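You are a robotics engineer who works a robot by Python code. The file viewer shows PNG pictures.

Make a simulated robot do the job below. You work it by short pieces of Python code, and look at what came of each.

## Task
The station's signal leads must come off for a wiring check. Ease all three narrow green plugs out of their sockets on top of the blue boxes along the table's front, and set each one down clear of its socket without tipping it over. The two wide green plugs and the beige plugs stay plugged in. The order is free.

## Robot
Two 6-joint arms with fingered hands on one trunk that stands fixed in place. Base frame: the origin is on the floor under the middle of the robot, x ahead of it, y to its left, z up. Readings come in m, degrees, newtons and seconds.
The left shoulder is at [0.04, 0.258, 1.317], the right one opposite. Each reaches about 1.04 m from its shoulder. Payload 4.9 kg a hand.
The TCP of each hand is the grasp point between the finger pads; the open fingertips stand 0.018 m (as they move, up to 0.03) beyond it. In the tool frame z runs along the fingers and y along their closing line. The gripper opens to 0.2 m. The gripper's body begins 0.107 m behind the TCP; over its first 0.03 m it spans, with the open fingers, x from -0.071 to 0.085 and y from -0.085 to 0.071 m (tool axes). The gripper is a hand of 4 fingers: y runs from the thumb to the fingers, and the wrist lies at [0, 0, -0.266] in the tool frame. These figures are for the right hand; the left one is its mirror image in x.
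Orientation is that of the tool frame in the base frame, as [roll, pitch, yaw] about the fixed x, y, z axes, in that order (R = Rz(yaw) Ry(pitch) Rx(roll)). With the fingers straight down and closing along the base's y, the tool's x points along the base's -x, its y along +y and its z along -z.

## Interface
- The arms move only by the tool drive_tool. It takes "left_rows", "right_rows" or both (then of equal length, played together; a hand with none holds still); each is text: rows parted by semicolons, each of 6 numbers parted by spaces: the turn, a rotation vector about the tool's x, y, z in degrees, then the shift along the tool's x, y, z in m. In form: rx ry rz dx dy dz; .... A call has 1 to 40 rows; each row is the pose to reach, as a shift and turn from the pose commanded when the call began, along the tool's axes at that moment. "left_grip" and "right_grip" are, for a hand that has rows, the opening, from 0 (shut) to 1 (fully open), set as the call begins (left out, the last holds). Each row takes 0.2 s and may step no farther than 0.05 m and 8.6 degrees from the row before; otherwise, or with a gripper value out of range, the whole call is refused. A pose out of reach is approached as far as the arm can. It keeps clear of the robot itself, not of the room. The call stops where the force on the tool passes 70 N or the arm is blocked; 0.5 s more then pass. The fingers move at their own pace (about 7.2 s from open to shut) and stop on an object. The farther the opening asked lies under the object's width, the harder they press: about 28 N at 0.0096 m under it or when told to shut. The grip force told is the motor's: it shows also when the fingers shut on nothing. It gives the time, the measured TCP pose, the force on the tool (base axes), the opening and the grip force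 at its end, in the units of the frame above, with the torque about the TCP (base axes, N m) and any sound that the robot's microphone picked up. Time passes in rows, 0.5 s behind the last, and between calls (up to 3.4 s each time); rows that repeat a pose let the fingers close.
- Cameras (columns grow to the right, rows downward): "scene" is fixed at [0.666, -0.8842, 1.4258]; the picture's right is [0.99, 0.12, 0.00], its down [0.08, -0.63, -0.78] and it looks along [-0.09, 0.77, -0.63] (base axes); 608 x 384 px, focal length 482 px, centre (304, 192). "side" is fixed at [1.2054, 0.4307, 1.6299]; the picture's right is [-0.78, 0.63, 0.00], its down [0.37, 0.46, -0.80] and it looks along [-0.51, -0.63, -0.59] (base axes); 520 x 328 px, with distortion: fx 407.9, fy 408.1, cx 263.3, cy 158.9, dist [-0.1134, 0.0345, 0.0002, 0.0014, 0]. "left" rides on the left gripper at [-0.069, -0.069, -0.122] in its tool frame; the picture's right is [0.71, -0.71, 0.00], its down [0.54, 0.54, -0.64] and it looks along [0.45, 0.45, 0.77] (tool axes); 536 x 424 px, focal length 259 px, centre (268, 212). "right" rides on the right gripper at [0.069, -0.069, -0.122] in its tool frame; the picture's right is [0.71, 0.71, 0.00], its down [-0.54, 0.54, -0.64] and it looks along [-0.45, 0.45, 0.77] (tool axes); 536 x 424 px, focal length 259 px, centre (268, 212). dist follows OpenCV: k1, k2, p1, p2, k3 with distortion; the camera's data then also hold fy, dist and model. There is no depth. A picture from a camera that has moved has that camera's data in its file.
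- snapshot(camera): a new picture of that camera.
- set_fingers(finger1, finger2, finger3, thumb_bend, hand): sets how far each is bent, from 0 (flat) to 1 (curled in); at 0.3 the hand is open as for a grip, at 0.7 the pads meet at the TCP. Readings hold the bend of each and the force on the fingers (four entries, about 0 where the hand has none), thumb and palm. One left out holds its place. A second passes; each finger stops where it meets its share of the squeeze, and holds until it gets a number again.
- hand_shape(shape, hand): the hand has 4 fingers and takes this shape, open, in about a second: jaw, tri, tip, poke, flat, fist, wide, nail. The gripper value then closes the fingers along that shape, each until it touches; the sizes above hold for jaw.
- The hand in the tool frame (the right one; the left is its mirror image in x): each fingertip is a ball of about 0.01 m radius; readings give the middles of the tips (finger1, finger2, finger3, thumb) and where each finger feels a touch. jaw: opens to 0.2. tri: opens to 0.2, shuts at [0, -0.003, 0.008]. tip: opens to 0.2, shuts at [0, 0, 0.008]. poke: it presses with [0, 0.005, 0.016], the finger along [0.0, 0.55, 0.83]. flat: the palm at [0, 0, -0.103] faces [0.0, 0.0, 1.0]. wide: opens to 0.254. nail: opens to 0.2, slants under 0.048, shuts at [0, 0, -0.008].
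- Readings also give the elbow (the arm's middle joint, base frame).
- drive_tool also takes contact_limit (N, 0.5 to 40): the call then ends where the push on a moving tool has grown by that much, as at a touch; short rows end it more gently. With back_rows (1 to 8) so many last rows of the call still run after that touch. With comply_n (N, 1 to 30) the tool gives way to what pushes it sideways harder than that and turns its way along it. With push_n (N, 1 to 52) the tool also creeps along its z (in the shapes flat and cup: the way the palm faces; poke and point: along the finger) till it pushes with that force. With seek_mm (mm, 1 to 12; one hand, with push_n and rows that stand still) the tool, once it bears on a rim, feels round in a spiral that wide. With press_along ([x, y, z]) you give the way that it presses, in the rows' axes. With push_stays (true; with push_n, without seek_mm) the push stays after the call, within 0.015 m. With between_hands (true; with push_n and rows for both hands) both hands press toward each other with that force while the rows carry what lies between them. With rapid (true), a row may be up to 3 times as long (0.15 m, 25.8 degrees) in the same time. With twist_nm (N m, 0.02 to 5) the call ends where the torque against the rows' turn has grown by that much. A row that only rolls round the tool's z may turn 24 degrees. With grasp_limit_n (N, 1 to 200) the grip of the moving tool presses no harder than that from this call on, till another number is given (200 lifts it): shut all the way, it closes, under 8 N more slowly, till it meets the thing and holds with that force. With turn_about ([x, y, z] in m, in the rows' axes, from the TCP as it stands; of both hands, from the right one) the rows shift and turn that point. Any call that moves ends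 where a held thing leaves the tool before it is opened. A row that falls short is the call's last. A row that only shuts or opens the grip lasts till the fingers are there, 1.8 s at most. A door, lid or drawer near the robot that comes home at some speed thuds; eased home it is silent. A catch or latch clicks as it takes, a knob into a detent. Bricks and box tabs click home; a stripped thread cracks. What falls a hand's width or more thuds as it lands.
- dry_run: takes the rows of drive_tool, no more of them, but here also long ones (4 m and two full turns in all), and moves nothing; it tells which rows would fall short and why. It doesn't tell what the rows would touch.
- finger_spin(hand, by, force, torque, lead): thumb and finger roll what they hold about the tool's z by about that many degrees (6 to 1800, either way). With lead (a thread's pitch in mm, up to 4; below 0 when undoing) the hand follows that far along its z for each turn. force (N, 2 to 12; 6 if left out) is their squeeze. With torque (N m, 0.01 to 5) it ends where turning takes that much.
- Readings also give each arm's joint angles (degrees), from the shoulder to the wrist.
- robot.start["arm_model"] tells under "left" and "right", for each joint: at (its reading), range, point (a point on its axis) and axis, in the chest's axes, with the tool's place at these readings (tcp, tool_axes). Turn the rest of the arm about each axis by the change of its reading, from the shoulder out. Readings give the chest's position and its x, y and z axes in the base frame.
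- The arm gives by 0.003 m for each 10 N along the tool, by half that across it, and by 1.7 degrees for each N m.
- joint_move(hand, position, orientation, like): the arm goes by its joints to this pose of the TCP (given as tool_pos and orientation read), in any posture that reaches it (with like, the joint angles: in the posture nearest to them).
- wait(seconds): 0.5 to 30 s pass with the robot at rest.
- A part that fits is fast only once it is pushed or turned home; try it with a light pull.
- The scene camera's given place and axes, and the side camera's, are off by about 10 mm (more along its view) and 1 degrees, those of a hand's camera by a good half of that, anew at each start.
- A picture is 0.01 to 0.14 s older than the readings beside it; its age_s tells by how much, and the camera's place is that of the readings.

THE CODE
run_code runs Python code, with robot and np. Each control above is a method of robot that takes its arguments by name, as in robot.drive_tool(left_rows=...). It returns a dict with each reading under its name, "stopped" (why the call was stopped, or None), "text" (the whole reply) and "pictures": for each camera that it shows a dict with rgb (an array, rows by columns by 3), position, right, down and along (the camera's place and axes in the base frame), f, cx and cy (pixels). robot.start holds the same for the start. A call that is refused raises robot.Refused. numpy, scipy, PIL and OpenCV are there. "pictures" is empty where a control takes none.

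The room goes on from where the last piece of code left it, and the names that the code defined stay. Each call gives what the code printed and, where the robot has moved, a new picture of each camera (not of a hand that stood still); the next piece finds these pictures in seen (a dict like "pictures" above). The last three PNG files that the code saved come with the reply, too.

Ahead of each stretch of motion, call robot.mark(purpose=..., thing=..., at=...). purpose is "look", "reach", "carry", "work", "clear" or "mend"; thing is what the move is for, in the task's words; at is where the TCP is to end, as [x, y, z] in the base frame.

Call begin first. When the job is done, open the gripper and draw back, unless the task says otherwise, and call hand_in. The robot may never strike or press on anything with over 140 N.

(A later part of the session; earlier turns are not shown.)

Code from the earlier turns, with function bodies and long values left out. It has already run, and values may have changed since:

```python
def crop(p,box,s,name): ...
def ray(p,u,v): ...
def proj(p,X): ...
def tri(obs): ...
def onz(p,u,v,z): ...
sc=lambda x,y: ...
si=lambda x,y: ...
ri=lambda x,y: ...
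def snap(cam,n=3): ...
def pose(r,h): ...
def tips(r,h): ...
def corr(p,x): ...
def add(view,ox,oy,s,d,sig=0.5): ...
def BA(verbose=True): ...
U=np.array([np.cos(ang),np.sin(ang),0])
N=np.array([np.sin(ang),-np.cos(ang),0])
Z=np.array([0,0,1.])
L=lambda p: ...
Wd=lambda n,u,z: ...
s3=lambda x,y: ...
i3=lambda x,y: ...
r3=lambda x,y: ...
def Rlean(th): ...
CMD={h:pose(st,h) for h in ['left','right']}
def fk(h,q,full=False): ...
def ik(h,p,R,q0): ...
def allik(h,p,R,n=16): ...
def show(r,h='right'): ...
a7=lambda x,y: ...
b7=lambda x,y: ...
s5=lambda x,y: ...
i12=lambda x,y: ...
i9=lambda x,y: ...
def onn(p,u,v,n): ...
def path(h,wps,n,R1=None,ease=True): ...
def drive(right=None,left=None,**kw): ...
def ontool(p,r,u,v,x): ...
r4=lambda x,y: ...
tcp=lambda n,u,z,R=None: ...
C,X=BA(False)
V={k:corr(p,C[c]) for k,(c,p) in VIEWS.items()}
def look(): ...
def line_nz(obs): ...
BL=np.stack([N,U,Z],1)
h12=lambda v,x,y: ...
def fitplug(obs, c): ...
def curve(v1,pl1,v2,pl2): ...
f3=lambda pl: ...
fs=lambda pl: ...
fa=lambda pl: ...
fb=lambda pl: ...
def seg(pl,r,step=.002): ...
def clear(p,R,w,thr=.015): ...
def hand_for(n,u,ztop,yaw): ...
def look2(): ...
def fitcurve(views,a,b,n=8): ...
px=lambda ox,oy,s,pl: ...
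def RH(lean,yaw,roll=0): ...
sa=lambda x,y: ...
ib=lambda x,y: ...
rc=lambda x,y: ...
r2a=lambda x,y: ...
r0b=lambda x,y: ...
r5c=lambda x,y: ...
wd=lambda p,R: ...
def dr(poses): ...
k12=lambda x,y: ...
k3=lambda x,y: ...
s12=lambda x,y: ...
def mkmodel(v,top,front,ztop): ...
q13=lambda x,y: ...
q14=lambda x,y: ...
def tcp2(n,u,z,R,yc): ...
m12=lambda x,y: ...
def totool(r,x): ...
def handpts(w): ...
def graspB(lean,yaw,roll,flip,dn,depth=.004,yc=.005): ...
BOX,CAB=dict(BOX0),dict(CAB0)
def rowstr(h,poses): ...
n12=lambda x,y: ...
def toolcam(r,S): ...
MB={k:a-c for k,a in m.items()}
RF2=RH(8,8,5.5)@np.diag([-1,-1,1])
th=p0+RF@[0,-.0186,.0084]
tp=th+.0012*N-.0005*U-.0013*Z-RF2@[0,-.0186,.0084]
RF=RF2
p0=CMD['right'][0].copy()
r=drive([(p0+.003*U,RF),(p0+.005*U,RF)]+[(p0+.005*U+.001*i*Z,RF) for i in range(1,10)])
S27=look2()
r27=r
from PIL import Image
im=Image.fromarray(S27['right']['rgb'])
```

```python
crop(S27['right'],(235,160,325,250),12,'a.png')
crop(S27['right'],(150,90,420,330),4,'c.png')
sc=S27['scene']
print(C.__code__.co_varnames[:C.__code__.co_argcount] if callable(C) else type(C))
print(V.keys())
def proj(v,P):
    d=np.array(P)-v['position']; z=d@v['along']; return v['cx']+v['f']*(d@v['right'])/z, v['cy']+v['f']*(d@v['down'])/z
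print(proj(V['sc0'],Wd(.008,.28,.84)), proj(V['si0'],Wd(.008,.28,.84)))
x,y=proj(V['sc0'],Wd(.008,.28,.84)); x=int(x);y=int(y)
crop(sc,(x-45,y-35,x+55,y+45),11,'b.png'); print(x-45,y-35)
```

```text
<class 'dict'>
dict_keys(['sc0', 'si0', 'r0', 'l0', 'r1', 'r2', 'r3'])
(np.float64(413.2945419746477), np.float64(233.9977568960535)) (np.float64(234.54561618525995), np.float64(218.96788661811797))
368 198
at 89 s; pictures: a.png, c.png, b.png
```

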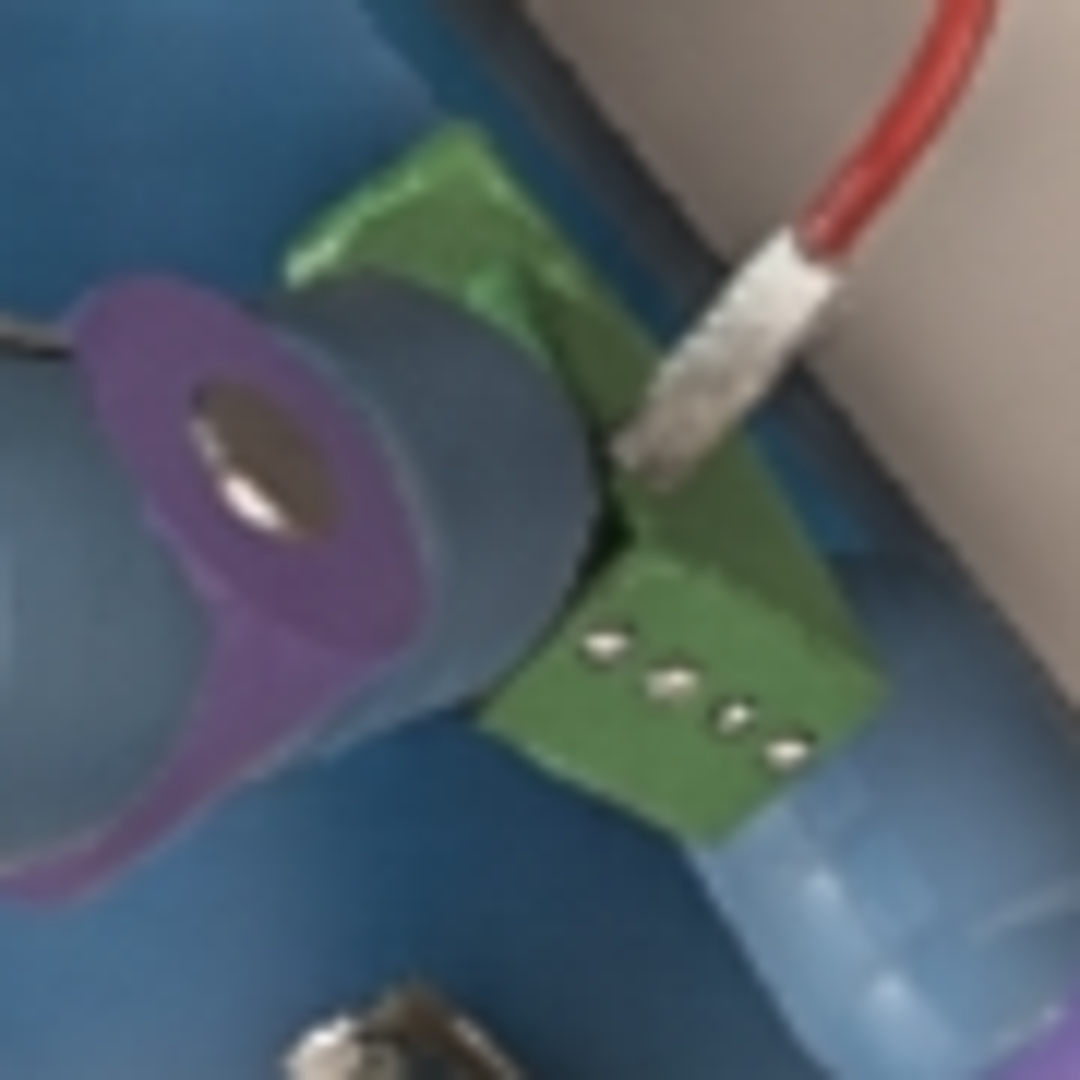

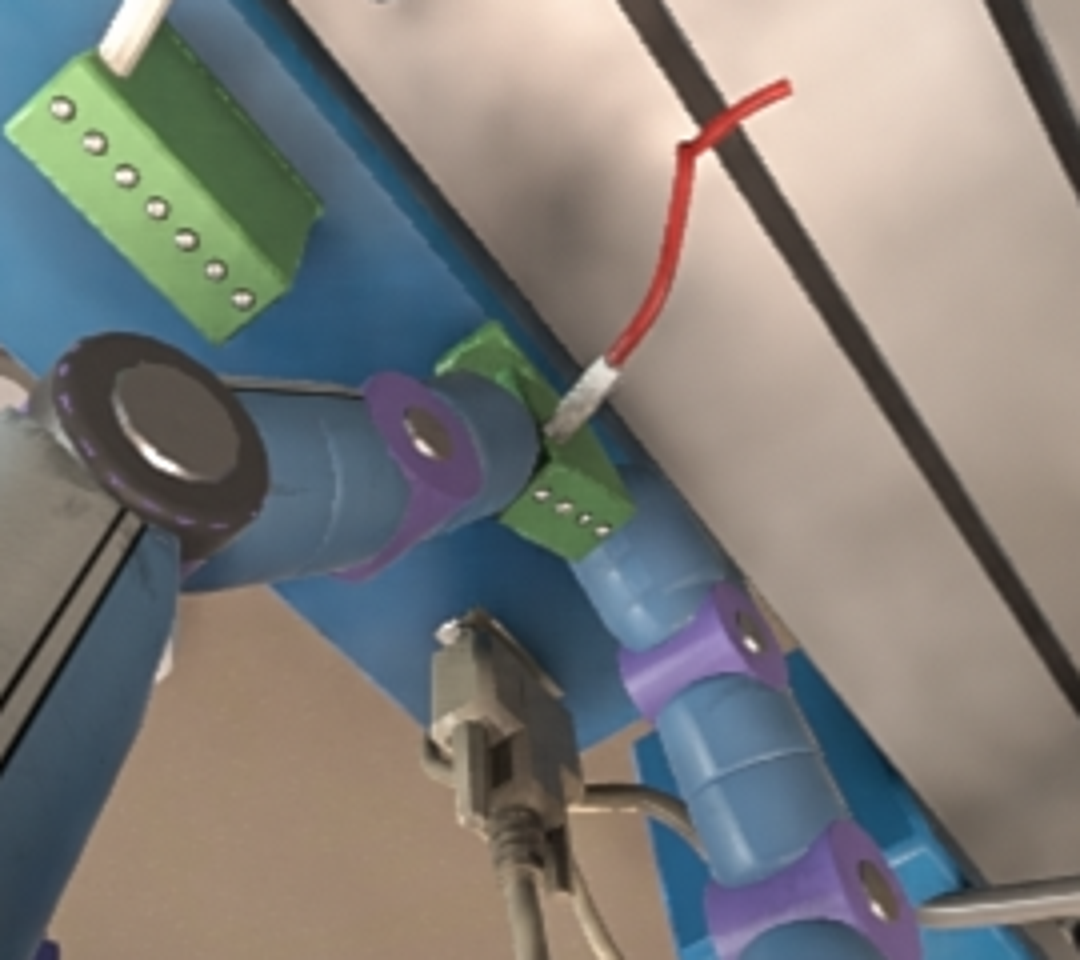

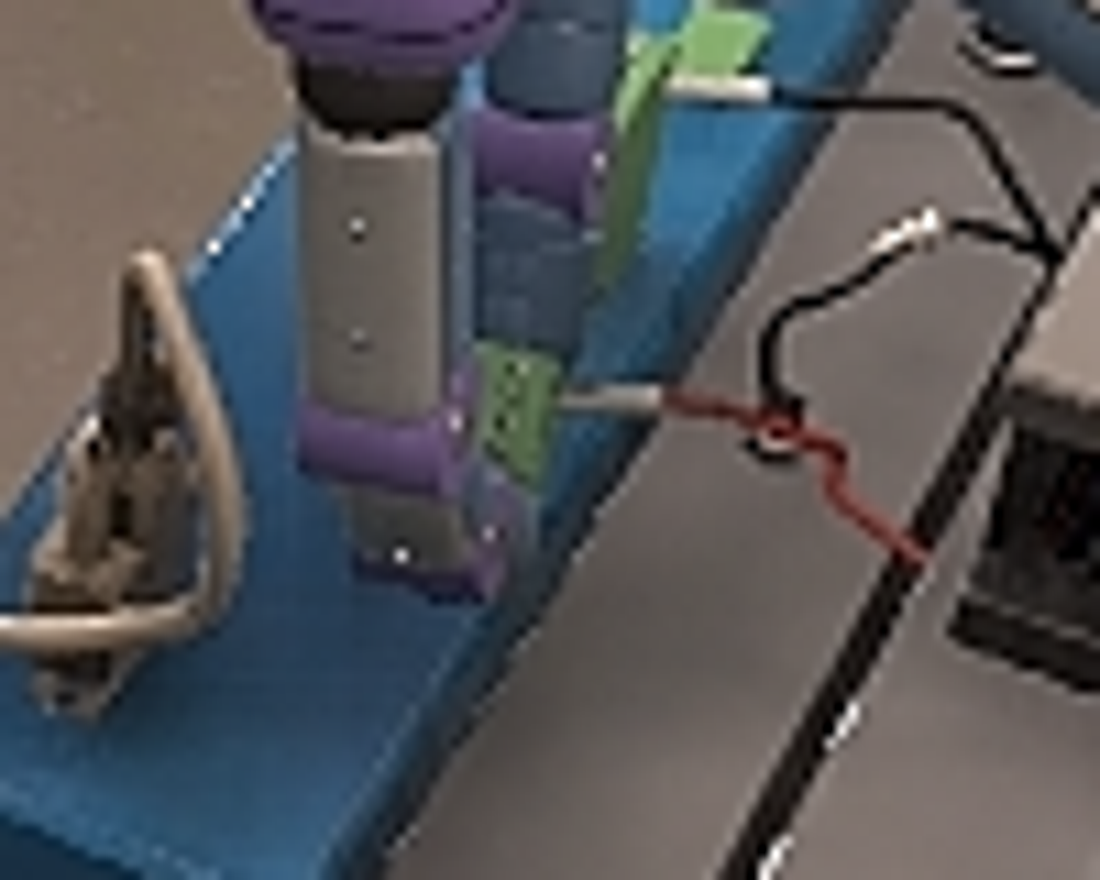

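```python
M=MB; v=toolcam(r27,S27)
f2={'s3':(606,643),'s2':(673,681),'s1':(735,716),'s0':(787,751),'tf1':(478,720),'tf0':(715,850),'tb1':(640,545),'tb0':(890,688),'bb1':(515,265),'fe':(818,245)}
obs=[(k,)+h12(v,q[0]+240,q[1]+120) for k,q in f2.items()]
out=fitplug(obs,[.01,.27,.847]); print(out)
print(pose(r27,'right'))
```

```text
Traceback (most recent call last):
  File "code76", line 5, in <module>
    out=fitplug(obs,[.01,.27,.847]); print(out)
  File "code25", line 21, in fitplug
    s=least_squares(res,np.r_[c,0,0,0,0,0]);x=s.x
  File "code25", line 17, in res
    e=proj(v,Wd(*(x[:3]+R@M[k])))-[a,b]
      ~~~~~~~~~~~~~~~~~~~~~~~~~~~^~~~~~
TypeError: unsupported operand type(s) for -: 'tuple' and 'list'
at 89 s; pictures: none, as the robot has not moved
```

```python
print({k:(type(x).__name__) for k,x in V['si0'].items()})
def proj(v,P):
    d=np.array(P,float)-np.array(v['position']); z=d@np.array(v['along']); x=(d@np.array(v['right']))/z; y=(d@np.array(v['down']))/z
    if v.get('dist') is not None:
        k1,k2,p1,p2,k3=v['dist']; r2=x*x+y*y; s=1+k1*r2+k2*r2**2+k3*r2**3
        x,y=x*s+2*p1*x*y+p2*(r2+2*x*x), y*s+p1*(r2+2*y*y)+2*p2*x*y
    return np.array([v['cx']+v['f']*x, v['cy']+v.get('fy',v['f'])*y]).T
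out=fitplug(obs,[.01,.27,.847]); print(out)
print(pose(r27,'right'))
```

```text
{'position': 'ndarray', 'right': 'ndarray', 'down': 'ndarray', 'along': 'ndarray', 'f': 'float', 'cx': 'float', 'cy': 'float', 'fy': 'float', 'dist': 'ndarray', 'model': 'str', 'age_s': 'float', 'rgb': 'ndarray'}
top centre [0.0145 0.2712 0.8477] euler n,u,z [20.   0.7 10.2] off [0. 0.] rms 0.37455921825168476
(array([ 0.7646, -0.2545,  0.8477]), array([[ 0.9659,  0.2471, -0.0772],
       [-0.2586,  0.9066, -0.3333],
       [-0.0124,  0.3419,  0.9396]]))
(array([ 0.7649, -0.2382,  0.8466]), array([[ 0.9423, -0.293 ,  0.1618],
       [-0.3044, -0.9512,  0.0503],
       [ 0.1392, -0.0966, -0.9855]]))
at 89 s; pictures: none, as the robot has not moved
```

```python
pp,Rp=out
print('scene proj of top',(proj(V['sc0'],pp)-[368,198]+.5)*11, 'fe',(proj(V['sc0'],pp+Rp@np.array(MB['fe']))-[368,198]+.5)*11)
ph,Rh=pose(r27,'right'); GR=(Rh.T@(pp-ph),Rh.T@Rp)
print('plug in tool',GR[0]); print(tips(r27,'right'))
FIX=np.array([.0735,.297,.825])
print('chord now',np.linalg.norm(L(pp+Rp@np.array(MB['fe']))-FIX), L(pp+Rp@np.array(MB['fe'])))
print(CMD['right'])
for (n_,u_,yw) in [(.037,.245,10),(.037,.245,20),(.037,.245,0),(.037,.25,10),(.040,.25,15)]:
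    p,R=hand_for(n_,u_,.8175,yw)
    fe=L(p+R@(GR[0]+GR[1]@np.array(MB['fe'])))
    print('---',n_,u_,yw,'tcp',L(p),'tool z',BL.T@R[:,2],'tool x',BL.T@R[:,0],'fe',fe,'chord',np.linalg.norm(fe-FIX))
    print(clear(p,R,(.032,-.003),.012))
```

```text
scene proj of top [528.5737 413.0991] fe [689.7588 397.9814]
plug in tool [ 0.0048  0.0155 -0.0019]
[[ 0.8938 -0.2809  0.876 ]
 [ 0.7588 -0.268   0.8326]
 [ 0.6324 -0.1966  0.8359]
 [ 0.7659 -0.2363  0.8446]]
chord now 0.04619515310355773 [0.034  0.2878 0.8471]
(array([ 0.7639, -0.236 ,  0.8474]), array([[ 0.942 , -0.2943,  0.161 ],
       [-0.3056, -0.9509,  0.0495],
       [ 0.1385, -0.0958, -0.9857]]))
--- 0.037 0.245 10 tcp [0.0306 0.2586 0.811 ] tool z [ 0.1968 -0.2206 -0.9553] tool x [0.9714 0.1759 0.1595] fe [0.0567 0.2606 0.8128] chord 0.04187239229981617
{'f2-box2': 11.3, 'f2-table': 7.2, 'th-W2': -4.4, 'th-box2': 3.0, 'th-table': -0.4, 'near-white': -4.7}
--- 0.037 0.245 20 tcp [0.0284 0.2573 0.811 ] tool z [ 0.2321 -0.1831 -0.9553] tool x [0.9261 0.3419 0.1595] fe [0.0537 0.2638 0.8128] chord 0.040512394500534156
{'f2-table': 7.2, 'th-W2': -3.4, 'th-box2': -0.3, 'th-table': -0.4, 'near-white': -6.0}
--- 0.037 0.245 0 tcp [0.0331 0.2595 0.811 ] tool z [ 0.1555 -0.2514 -0.9553] tool x [0.9872 0.0045 0.1595] fe [0.0592 0.257  0.8128] chord 0.04425477800848965
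{'f2-box2': 7.9, 'f2-table': 7.2, 'th-W2': 8.7, 'th-box2': 7.3, 'th-table': -0.4}
--- 0.037 0.25 10 tcp [0.0306 0.2636 0.811 ] tool z [ 0.1968 -0.2206 -0.9553] tool x [0.9714 0.1759 0.1595] fe [0.0567 0.2656 0.8128] chord 0.03760940087003864
{'f2-box2': 11.3, 'f2-table': 7.2, 'th-W2': -4.9, 'th-box2': 3.0, 'th-table': -0.4, 'near-white': -9.5}
--- 0.04 0.25 15 tcp [0.0325 0.263  0.811 ] tool z [ 0.2152 -0.2026 -0.9553] tool x [0.9524 0.2599 0.1595] fe [0.0583 0.2673 0.8128] chord 0.03553854428746393
{'f2-table': 7.2, 'th-W2': -8.3, 'th-box2': 3.3, 'th-table': -0.4, 'near-white': -11.0}
at 89 s; pictures: none, as the robot has not moved
```

```python
from scipy.spatial.transform import Rotation as Rot
p,R=hand_for(.04,.245,.8175,0)
for w in [(.032,-.02),(.032,.002),(.032,.02)]: print(w,clear(p,R,w,.02))
def hand_for2(n,u,z,roll,pitch,yaw):
    Rl=Rot.from_euler('xyz',[roll,pitch,yaw],degrees=True).as_matrix()
    Rw=BL@Rl; Rh=Rw@GR[1].T; return Wd(n,u,z)-Rh@GR[0],Rh
p0,R0=hand_for2(.0145,.2712,.8477,20,.7,10.2); print(p0-ph, np.degrees(Rot.from_matrix(R0.T@Rh).as_rotvec()))
way=[(.0145,.2712,.8477,20,.7,10.2),(.022,.267,.848,17,.5,7),(.030,.262,.846,12,0,4),(.037,.258,.838,6,0,1),(.040,.255,.829,2,0,0),(.041,.253,.823,0,0,0),(.041,.245,.8175,0,0,0),(.041,.245,.8135,0,0,0)]
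for w in way:
    p,R=hand_for2(*w); fe=L(p+R@(GR[0]+GR[1]@np.array(MB['fe'])))
    print(w,'chord %.4f'%np.linalg.norm(fe-FIX),clear(p,R,(.034,.012),.014), np.round(ik('right',p,R,np.array([44.4,-0.7,0,55.5,37.9,-110.3,143.9]))[0],1))
```

```text
(0.032, -0.02) {'f2-box2': 10.9, 'f2-table': 7.2, 'f2-cab2': 18.1, 'th-W2': 12.4, 'th-box2': 10.4, 'th-table': 3.8, 'near-white': 13.0, 'near-black': 17.1, 'near-hose': 15.2}
(0.032, 0.002) {'f2-box2': 10.9, 'f2-table': 7.2, 'f2-cab2': 18.1, 'th-W2': 11.7, 'th-box2': 9.6, 'th-table': -1.6, 'near-white': 13.0, 'near-black': 17.1, 'near-hose': 15.2}
(0.032, 0.02) {'f2-box2': 10.9, 'f2-table': 7.2, 'f2-cab2': 18.1, 'th-W2': 11.6, 'th-box2': 8.7, 'th-table': -6.1, 'near-white': 13.0, 'near-black': 17.1, 'near-hose': 15.2}
[ 0. -0.  0.] [-0.0024 -0.0098 -0.0104]
(0.0145, 0.2712, 0.8477, 20, 0.7, 10.2) chord 0.0462 {'f2-cab2': 8.7, 'th-W2': 5.2, 'near-white': 5.8} [  44.4   -0.5    0.    55.3   38.  -110.   143.6]
(0.022, 0.267, 0.848, 17, 0.5, 7) chord 0.0407 {'f2-cab2': 12.0, 'th-W2': 6.8, 'near-white': -2.9} [  46.4   -1.3    0.    52.    33.5 -109.   146.2]
(0.03, 0.262, 0.846, 12, 0, 4) chord 0.0359 {'th-W2': 9.4, 'near-white': -2.1} [  49.4   -2.6    0.    46.1   26.4 -107.1  148.8]
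(0.037, 0.258, 0.838, 6, 0, 1) chord 0.0315 {'th-W2': 12.1, 'th-box2': 12.5, 'near-white': 4.2} [  55.3   -4.     0.    33.7   17.9 -102.7  151.5]
(0.04, 0.255, 0.829, 2, 0, 0) chord 0.0320 {'f2-box2': 14.0, 'th-W2': 14.0, 'th-box2': 12.2, 'th-table': 8.2, 'near-white': 5.1} [ 62.4  -4.7   0.   18.5  11.  -95.5 152.3]
(0.041, 0.253, 0.823, 0, 0, 0) chord 0.0343 {'f2-box2': 12.9, 'f2-table': 13.2, 'th-W2': 13.5, 'th-box2': 12.1, 'th-table': 1.4, 'near-white': 5.2} [ 66.4  -5.    0.    9.7   7.1 -90.6 152.2]
(0.041, 0.245, 0.8175, 0, 0, 0) chord 0.0431 {'f2-box2': 11.9, 'f2-table': 7.7, 'th-W2': 12.6, 'th-box2': 10.0, 'th-table': -4.1, 'near-white': 12.7} [ 65.9  -4.5   0.    9.7   7.  -90.1 151.7]
(0.041, 0.245, 0.8135, 0, 0, 0) chord 0.0444 {'f2-box2': 11.2, 'f2-table': 3.7, 'th-W2': 12.0, 'th-box2': 9.0, 'th-table': -8.1, 'near-white': 12.7, 'near-hose': 12.7} [ 65.6  -4.5   0.    9.7   6.7 -89.5 151.5]
at 89 s; pictures: none, as the robot has not moved
```

```python
q27=np.array([44.4,-0.7,0,55.5,37.9,-110.3,143.9])
def ev(w,thr=.012):
    p,R=hand_for2(*w); fe=L(p+R@(GR[0]+GR[1]@np.array(MB['fe'])))
    s=ik('right',p,R,q27); c=clear(p,R,(.034,.004),thr); c.pop('th-table',None)
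    tz=[round(float((p+R@np.array(t))[2]),4) for t in [(0,.0314,.0113),(0,-.002,.0022)]]
    print(w,'chord %.4f'%np.linalg.norm(fe-FIX),c,'tipz',tz,np.round(s[0],0),np.round(s[1],4))
for w in [(.038,.241,.8175,0,0,3),(.038,.241,.8175,2,-1,3),(.038,.241,.8175,3,-2,3),(.037,.241,.8175,2,-1,5),(.037,.240,.8175,0,0,6),(.038,.241,.8135,2,-1,3),(.038,.248,.822,2,-1,1)]: ev(w)
print()
for w in [(.0145,.2712,.8477,20,.7,10.2),(.018,.268,.848,18.5,.5,6),(.025,.262,.8475,14,0,3),(.032,.256,.844,9,-.5,1),(.037,.251,.835,4,-1,0.5),(.038,.248,.823,2,-1,1)]: ev(w)
```

```text
(0.038, 0.241, 0.8175, 0, 0, 3) chord 0.0468 {'f2-box2': 10.0, 'f2-table': 7.7, 'th-W2': 5.4, 'th-box2': 5.9} tipz [0.808, 0.8084] [ 58.  -4.   0.  25.  10. -98. 149.] 0.0
(0.038, 0.241, 0.8175, 2, -1, 3) chord 0.0464 {'f2-box2': 10.0, 'f2-table': 7.0, 'th-W2': 5.5, 'th-box2': 6.5} tipz [0.8073, 0.8089] [  54.   -4.    0.   32.   12. -100.  149.] 0.0
(0.038, 0.241, 0.8175, 3, -2, 3) chord 0.0462 {'f2-box2': 10.0, 'f2-table': 6.5, 'th-W2': 5.3, 'th-box2': 6.8} tipz [0.807, 0.8091] [  52.   -4.    0.   36.   13. -100.  149.] 0.0
(0.037, 0.241, 0.8175, 2, -1, 5) chord 0.0462 {'f2-box2': 9.8, 'f2-table': 7.0, 'th-W2': 2.0, 'th-box2': 4.6, 'near-white': 10.3} tipz [0.8073, 0.8089] [  53.   -4.    0.   35.   13. -100.  147.] 0.0
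(0.037, 0.24, 0.8175, 0, 0, 6) chord 0.0472 {'f2-box2': 10.2, 'f2-table': 7.7, 'th-W2': 0.6, 'th-box2': 3.4, 'near-white': 7.9} tipz [0.808, 0.8084] [  55.   -4.    0.   30.   11. -100.  146.] 0.0
(0.038, 0.241, 0.8135, 2, -1, 3) chord 0.0475 {'f2-box2': 9.5, 'f2-table': 3.0, 'th-W2': 4.7, 'th-box2': 4.6} tipz [0.8033, 0.8049] [ 54.  -4.   0.  31.  12. -99. 149.] 0.0
(0.038, 0.248, 0.822, 2, -1, 1) chord 0.0395 {'f2-box2': 10.0, 'f2-table': 11.5, 'th-W2': 8.9, 'th-box2': 8.8, 'near-white': 10.8} tipz [0.8118, 0.8134] [ 57.  -5.   0.  28.  12. -99. 151.] 0.0

(0.0145, 0.2712, 0.8477, 20, 0.7, 10.2) chord 0.0462 {'f2-cab2': 8.7, 'th-W2': 10.0, 'near-white': 5.8} tipz [0.8324, 0.8446] [  44.   -1.    0.   55.   38. -110.  144.] 0.0
(0.018, 0.268, 0.848, 18.5, 0.5, 6) chord 0.0435 {'f2-cab2': 7.3, 'th-W2': 10.9, 'near-white': 0.7} tipz [0.8331, 0.8445] [  45.   -1.    0.   54.   35. -109.  148.] 0.0
(0.025, 0.262, 0.8475, 14, 0, 3) chord 0.0401 {'f2-cab2': 10.5, 'near-white': 1.8} tipz [0.8338, 0.8425] [  48.   -2.    0.   50.   29. -109.  150.] 0.0
(0.032, 0.256, 0.844, 9, -0.5, 1) chord 0.0379 {'near-white': 9.0} tipz [0.8317, 0.8375] [  51.   -3.    0.   43.   22. -106.  152.] 0.0
(0.037, 0.251, 0.835, 4, -1, 0.5) chord 0.0371 {'th-W2': 11.7, 'th-box2': 11.5, 'near-white': 10.8} tipz [0.8242, 0.827] [  55.   -4.    0.   34.   15. -103.  152.] 0.0
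(0.038, 0.248, 0.823, 2, -1, 1) chord 0.0394 {'f2-box2': 10.2, 'th-W2': 9.0, 'th-box2': 9.0, 'near-white': 10.8} tipz [0.8128, 0.8144] [ 57.  -5.   0.  28.  12. -99. 152.] 0.0
at 89 s; pictures: none, as the robot has not moved
```

```python
from scipy.interpolate import PchipInterpolator
W=np.array([(.0145,.2712,.8477,20,.7,10.2),(.0155,.268,.850,16,-1,5.5),(.022,.262,.850,11.5,-1.5,2),(.031,.256,.845,7.5,-1.2,.8),(.037,.252,.835,4,-1,0.5),(.039,.249,.823,1.5,-.5,.5)])
pc=PchipInterpolator(np.linspace(0,1,len(W)),W)
nr=14
ss=[(1-np.cos(np.pi*(i+1)/nr))/2*.6+.4*(i+1)/nr for i in range(nr)]
for s_ in ss: ev(tuple(np.round(pc(s_),4).tolist()))
tp=path('right',[hand_for2(*W[-1])[0]],2,hand_for2(*W[-1])[1]); print(type(tp),type(tp[0]),tp[0]); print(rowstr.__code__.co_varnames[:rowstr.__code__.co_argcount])
```

```text
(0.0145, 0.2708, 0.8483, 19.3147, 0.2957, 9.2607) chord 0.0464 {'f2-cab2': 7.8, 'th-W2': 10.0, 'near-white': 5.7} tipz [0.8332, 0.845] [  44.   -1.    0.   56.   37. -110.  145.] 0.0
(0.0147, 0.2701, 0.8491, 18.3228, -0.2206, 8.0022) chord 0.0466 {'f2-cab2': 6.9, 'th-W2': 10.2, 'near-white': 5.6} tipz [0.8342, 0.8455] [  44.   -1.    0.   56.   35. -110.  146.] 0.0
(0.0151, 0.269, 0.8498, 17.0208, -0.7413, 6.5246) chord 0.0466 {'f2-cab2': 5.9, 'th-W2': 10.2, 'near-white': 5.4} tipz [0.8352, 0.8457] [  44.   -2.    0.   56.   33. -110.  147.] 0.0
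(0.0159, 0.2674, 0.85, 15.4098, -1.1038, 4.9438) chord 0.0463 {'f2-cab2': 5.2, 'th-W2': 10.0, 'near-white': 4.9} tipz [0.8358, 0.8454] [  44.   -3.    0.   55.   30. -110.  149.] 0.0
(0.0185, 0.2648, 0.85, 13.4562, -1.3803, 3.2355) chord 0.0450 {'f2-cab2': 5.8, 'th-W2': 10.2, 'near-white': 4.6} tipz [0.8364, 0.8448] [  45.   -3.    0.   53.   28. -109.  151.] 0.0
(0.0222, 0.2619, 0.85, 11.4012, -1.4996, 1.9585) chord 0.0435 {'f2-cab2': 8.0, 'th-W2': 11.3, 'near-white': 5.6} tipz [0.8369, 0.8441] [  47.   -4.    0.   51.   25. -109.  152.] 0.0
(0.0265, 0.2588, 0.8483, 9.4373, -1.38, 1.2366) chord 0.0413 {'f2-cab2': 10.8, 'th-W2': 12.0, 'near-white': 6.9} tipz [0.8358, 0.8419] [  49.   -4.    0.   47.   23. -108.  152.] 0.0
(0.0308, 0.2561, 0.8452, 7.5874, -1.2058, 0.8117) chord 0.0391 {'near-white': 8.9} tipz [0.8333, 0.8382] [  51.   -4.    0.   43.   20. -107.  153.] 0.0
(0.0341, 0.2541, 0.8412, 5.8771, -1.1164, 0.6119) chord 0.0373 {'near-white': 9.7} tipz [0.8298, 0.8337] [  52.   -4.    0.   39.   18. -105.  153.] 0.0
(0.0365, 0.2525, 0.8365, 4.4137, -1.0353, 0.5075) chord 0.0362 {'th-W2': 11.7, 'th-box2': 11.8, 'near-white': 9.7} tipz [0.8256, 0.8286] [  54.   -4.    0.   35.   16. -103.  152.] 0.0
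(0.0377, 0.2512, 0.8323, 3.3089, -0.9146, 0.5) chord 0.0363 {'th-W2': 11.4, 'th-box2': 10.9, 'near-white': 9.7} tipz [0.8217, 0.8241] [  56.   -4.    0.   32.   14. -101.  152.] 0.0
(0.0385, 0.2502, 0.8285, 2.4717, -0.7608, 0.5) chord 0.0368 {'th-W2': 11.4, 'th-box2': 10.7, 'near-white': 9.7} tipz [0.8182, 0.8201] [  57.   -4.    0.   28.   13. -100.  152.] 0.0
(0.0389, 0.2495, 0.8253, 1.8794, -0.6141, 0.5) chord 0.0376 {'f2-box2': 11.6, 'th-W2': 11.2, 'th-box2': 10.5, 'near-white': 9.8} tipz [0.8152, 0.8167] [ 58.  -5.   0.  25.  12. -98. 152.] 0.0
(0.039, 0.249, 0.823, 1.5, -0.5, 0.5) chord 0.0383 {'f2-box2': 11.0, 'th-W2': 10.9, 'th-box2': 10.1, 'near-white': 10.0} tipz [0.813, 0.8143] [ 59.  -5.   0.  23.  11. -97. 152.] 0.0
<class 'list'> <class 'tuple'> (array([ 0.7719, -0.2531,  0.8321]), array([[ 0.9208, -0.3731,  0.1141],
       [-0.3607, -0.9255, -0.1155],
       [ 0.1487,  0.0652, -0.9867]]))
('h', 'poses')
at 89 s; pictures: none, as the robot has not moved
```

```python
CMD['right']=(ph.copy(),Rh.copy())
ps=[hand_for2(*pc(s_)) for s_ in ss]
d=robot.dry_run(right_rows=rowstr('right',ps)); print(d['text'])
robot.mark(purpose='carry',thing='narrow green plug with the red lead',at=[float(x) for x in hand_for2(.039,.242,.816,1.5,-.5,1.5)[0]])
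if 'short' not in d['text'] or 'no row' in d['text'].lower() or 'none' in d['text'].lower():
    r=r28=drive(right=ps,contact_limit=4)
    S28=look2()
    print(type(S28))
```

```text
every row is in reach
right fingertips at the last pose, as now bent (base frame): [[0.903, -0.323, 0.851], [0.768, -0.3, 0.815], [0.655, -0.208, 0.804], [0.78, -0.268, 0.816]]
t 92.0 stop None L [0.0346 0.2657 0.8176] rot [  2.9 -19.8 178.1] F(n,u,z) [ 0.6  0.3 -0.1] w 0.1249 gf 14.5 [0.0, 14.2, 0.1, 0.1, 14.5, 0.1]
   tips [[0.0371, 0.2325, 0.8139], [0.0347, 0.2662, 0.8152]] q [58.1, -4.8, 0.0, 25.7, 11.2, -98.4, 152.2] ['right_touch: [-, [0.0018, 0.0264, 0.0088], -, [0.0, 0.0041, 0.0033]]']
scene crop origin 382 220 x12
<class 'dict'>
at 92 s; pictures: scene, right, side, a.png, c.png, b.png
```

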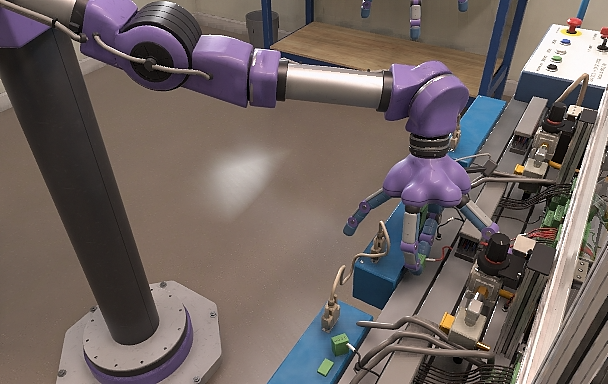

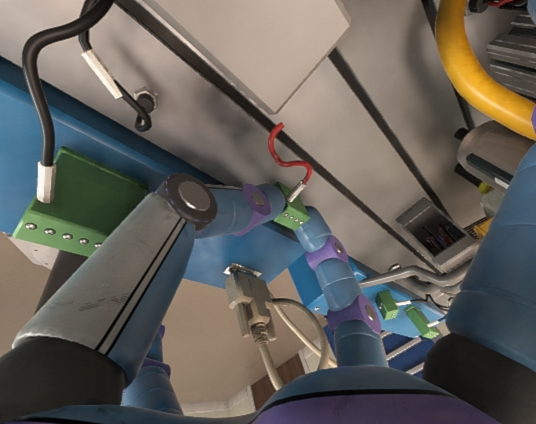

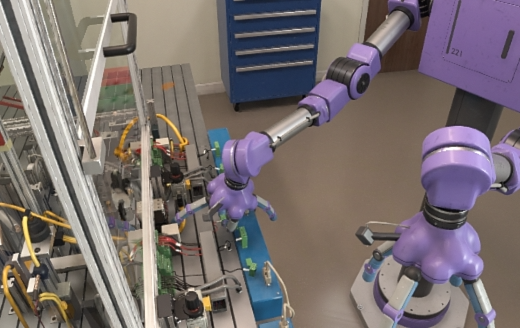

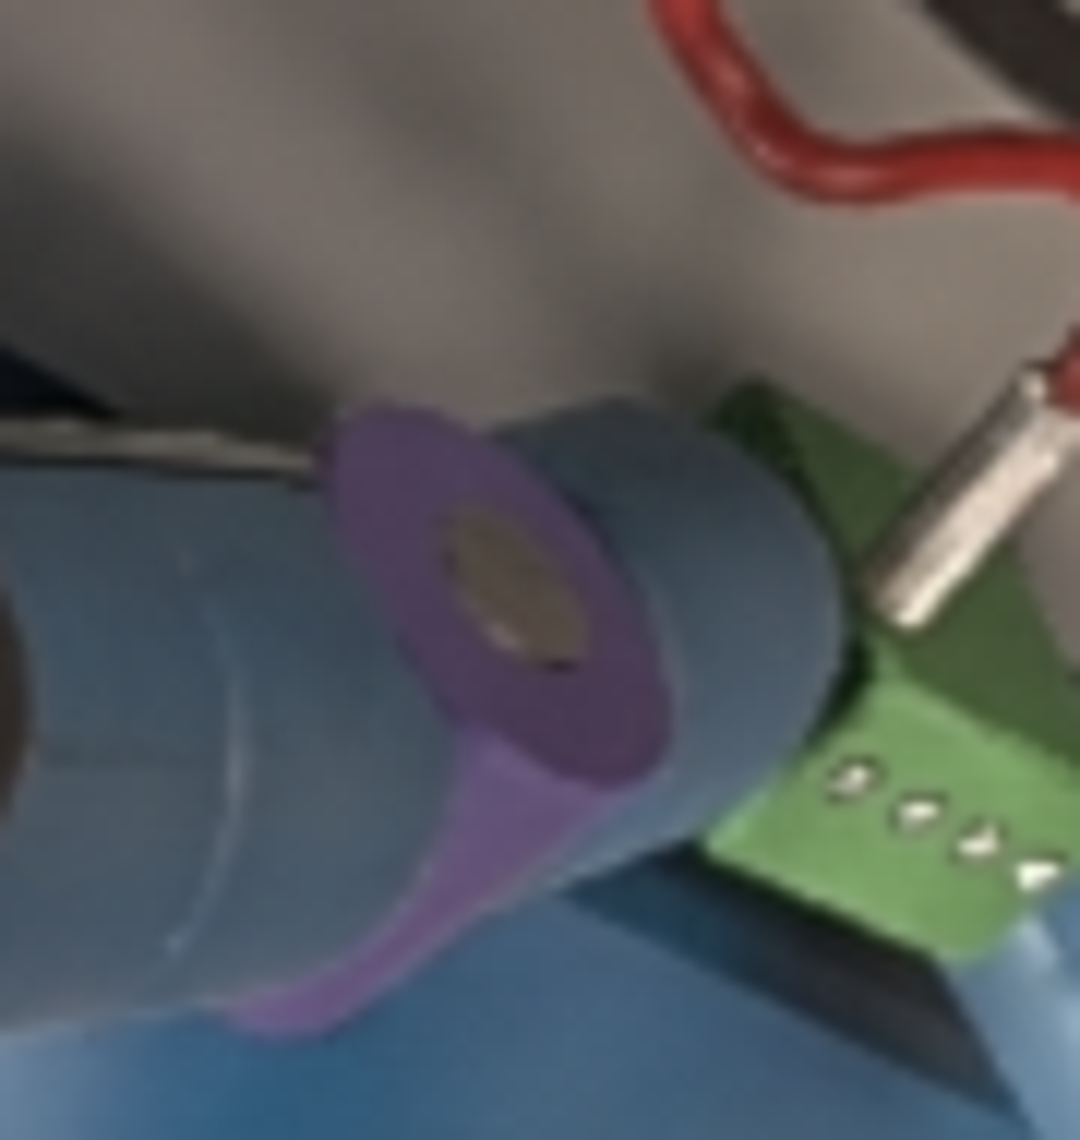

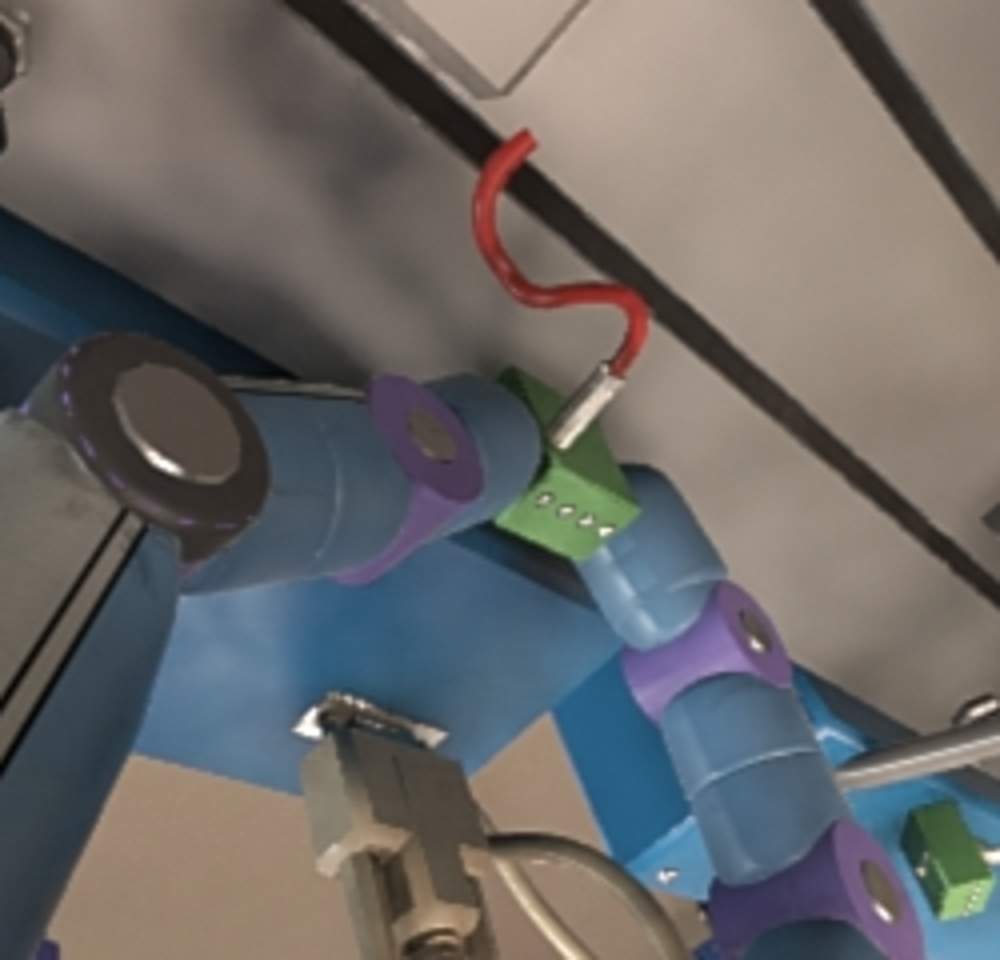

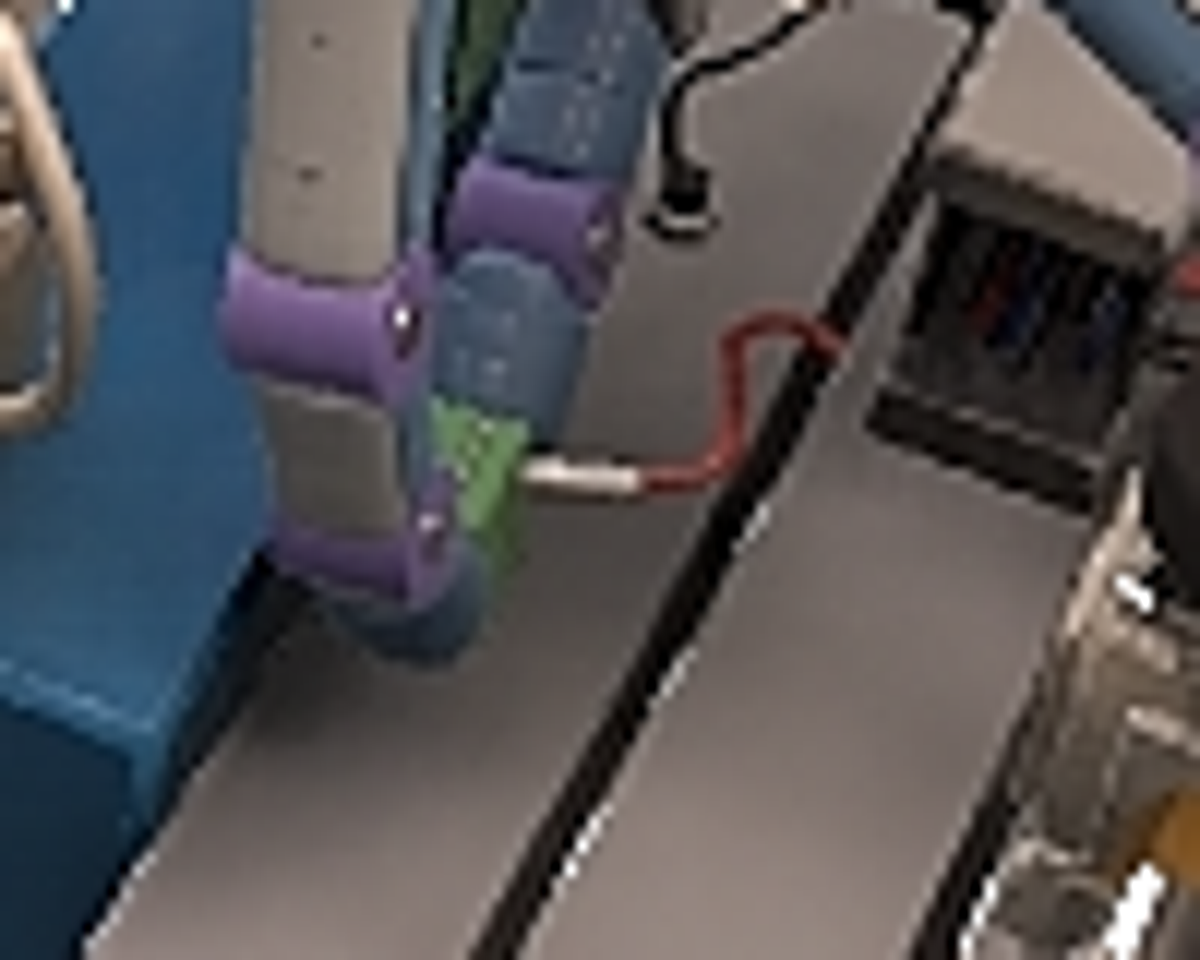

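```python
v=toolcam(r28,S28)
f2={'s3':(852,778),'s2':(916,812),'s1':(979,843),'s0':(1037,873),'tf1':(697,847),'tf0':(955,968),'tb1':(885,675),'bb1':(755,378),'fe':(1060,385)}
pp,Rp=fitplug([(k,)+h12(v,*q) for k,q in f2.items()],[.039,.249,.823])
p0,R0=CMD['right']
ps=[(p0+np.array([0,0,-.001*(i+1)]),R0) for i in range(14)]
r=r29=drive(right=ps,contact_limit=1.5)
print(r['text'])
S29=look2()
```

```text
top centre [0.039  0.2521 0.8253] euler n,u,z [ 2.9 -4.   2.3] off [0. 0.] rms 0.2833606335687429
t 94.5 stop stopped in row 10 (right hand): the force on the tool changed by as much as was asked; the commanded pose now lies on the row's line, as far along as the tool got L [0.0339 0.2645 0.8106] rot [  3.6 -20.6 177.9] F(n,u,z) [ 0.3 -0.7  1.1] w 0.1249 gf 14.0 [0.1, 14.3, 0.1, 0.0, 14.4, 0.0]
   tips [[0.0372, 0.2305, 0.8078], [0.0341, 0.2651, 0.8094]] q [60.5, -4.8, 0.0, 20.1, 9.8, -95.1, 151.7] ['right_touch: [-, [0.0016, 0.0263, 0.0092], -, [0.0004, 0.0059, 0.0028]]']
clock: 94.5
left_tool_pos: [0.7663, 0.2979, 1.0499]
left_orientation: [171.6, 5.7, 178.9]
left_ft_force: [0.7, -0.5, 0.0]
left_ft_torque: [-0.03, -0.01, 0.02]
left_grip_width: 0.1998
left_gripper_force: 0.2
left_shape: jaw
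left_bend: [0.3, 0.3, 0.3, 0.3]
left_finger forces: [0.1, 0.0, 0.0, 0.1, 0.0, 0.0]
left_fingertips: [[-0.1098, 0.0001, 0.0079], [-0.0004, 0.1102, 0.0076], [0.1114, 0.0002, 0.0079], [-0.0004, -0.1099, 0.0085]]
left_joint angles: [58.5, 0.2, 0.0, 60.1, 51.0, -147.6, 145.2]
left_elbow: [0.3733, 0.2591, 1.1473]
right_tool_pos: [0.7793, -0.2689, 0.8106]
right_orientation: [166.7, -9.6, -24.6]
right_ft_force: [0.0, -0.8, 1.1]
right_ft_torque: [0.0, 0.02, 0.05]
right_grip_width: 0.1249
right_gripper_force: 14.0
right_shape: fingers
right_bend: [0.1, 0.6, 0.1, 0.68]
right_finger forces: [0.1, 14.3, 0.1, 0.0, 14.4, 0.0]
right_fingertips: [[0.1386, 0.0, -0.0103], [0.0025, 0.0324, 0.011], [-0.139, 0.0003, -0.0088], [0.0, -0.0009, 0.001]]
right_touch: [-, [0.0016, 0.0263, 0.0092], -, [0.0004, 0.0059, 0.0028]]
right_joint angles: [60.5, -4.8, 0.0, 20.1, 9.8, -95.1, 151.7]
right_elbow: [0.3825, -0.2274, 1.1623]
right joints allow a turn about the tool's z of: [20.0, -320.0]
chest position: [-0.0005, 0.0007, 1.3171]
chest axes: [[1.0, 0.0, 0.0], [0.0, 1.0, 0.0], [0.0, 0.0, 1.0]]
stopped in row 10 (right hand): the force on the tool changed by as much as was asked; the commanded pose now lies on the row's line, as far along as the tool got
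scene crop origin 382 222 x12
at 94 s; pictures: scene, right, side, a.png, c.png, b.png
```

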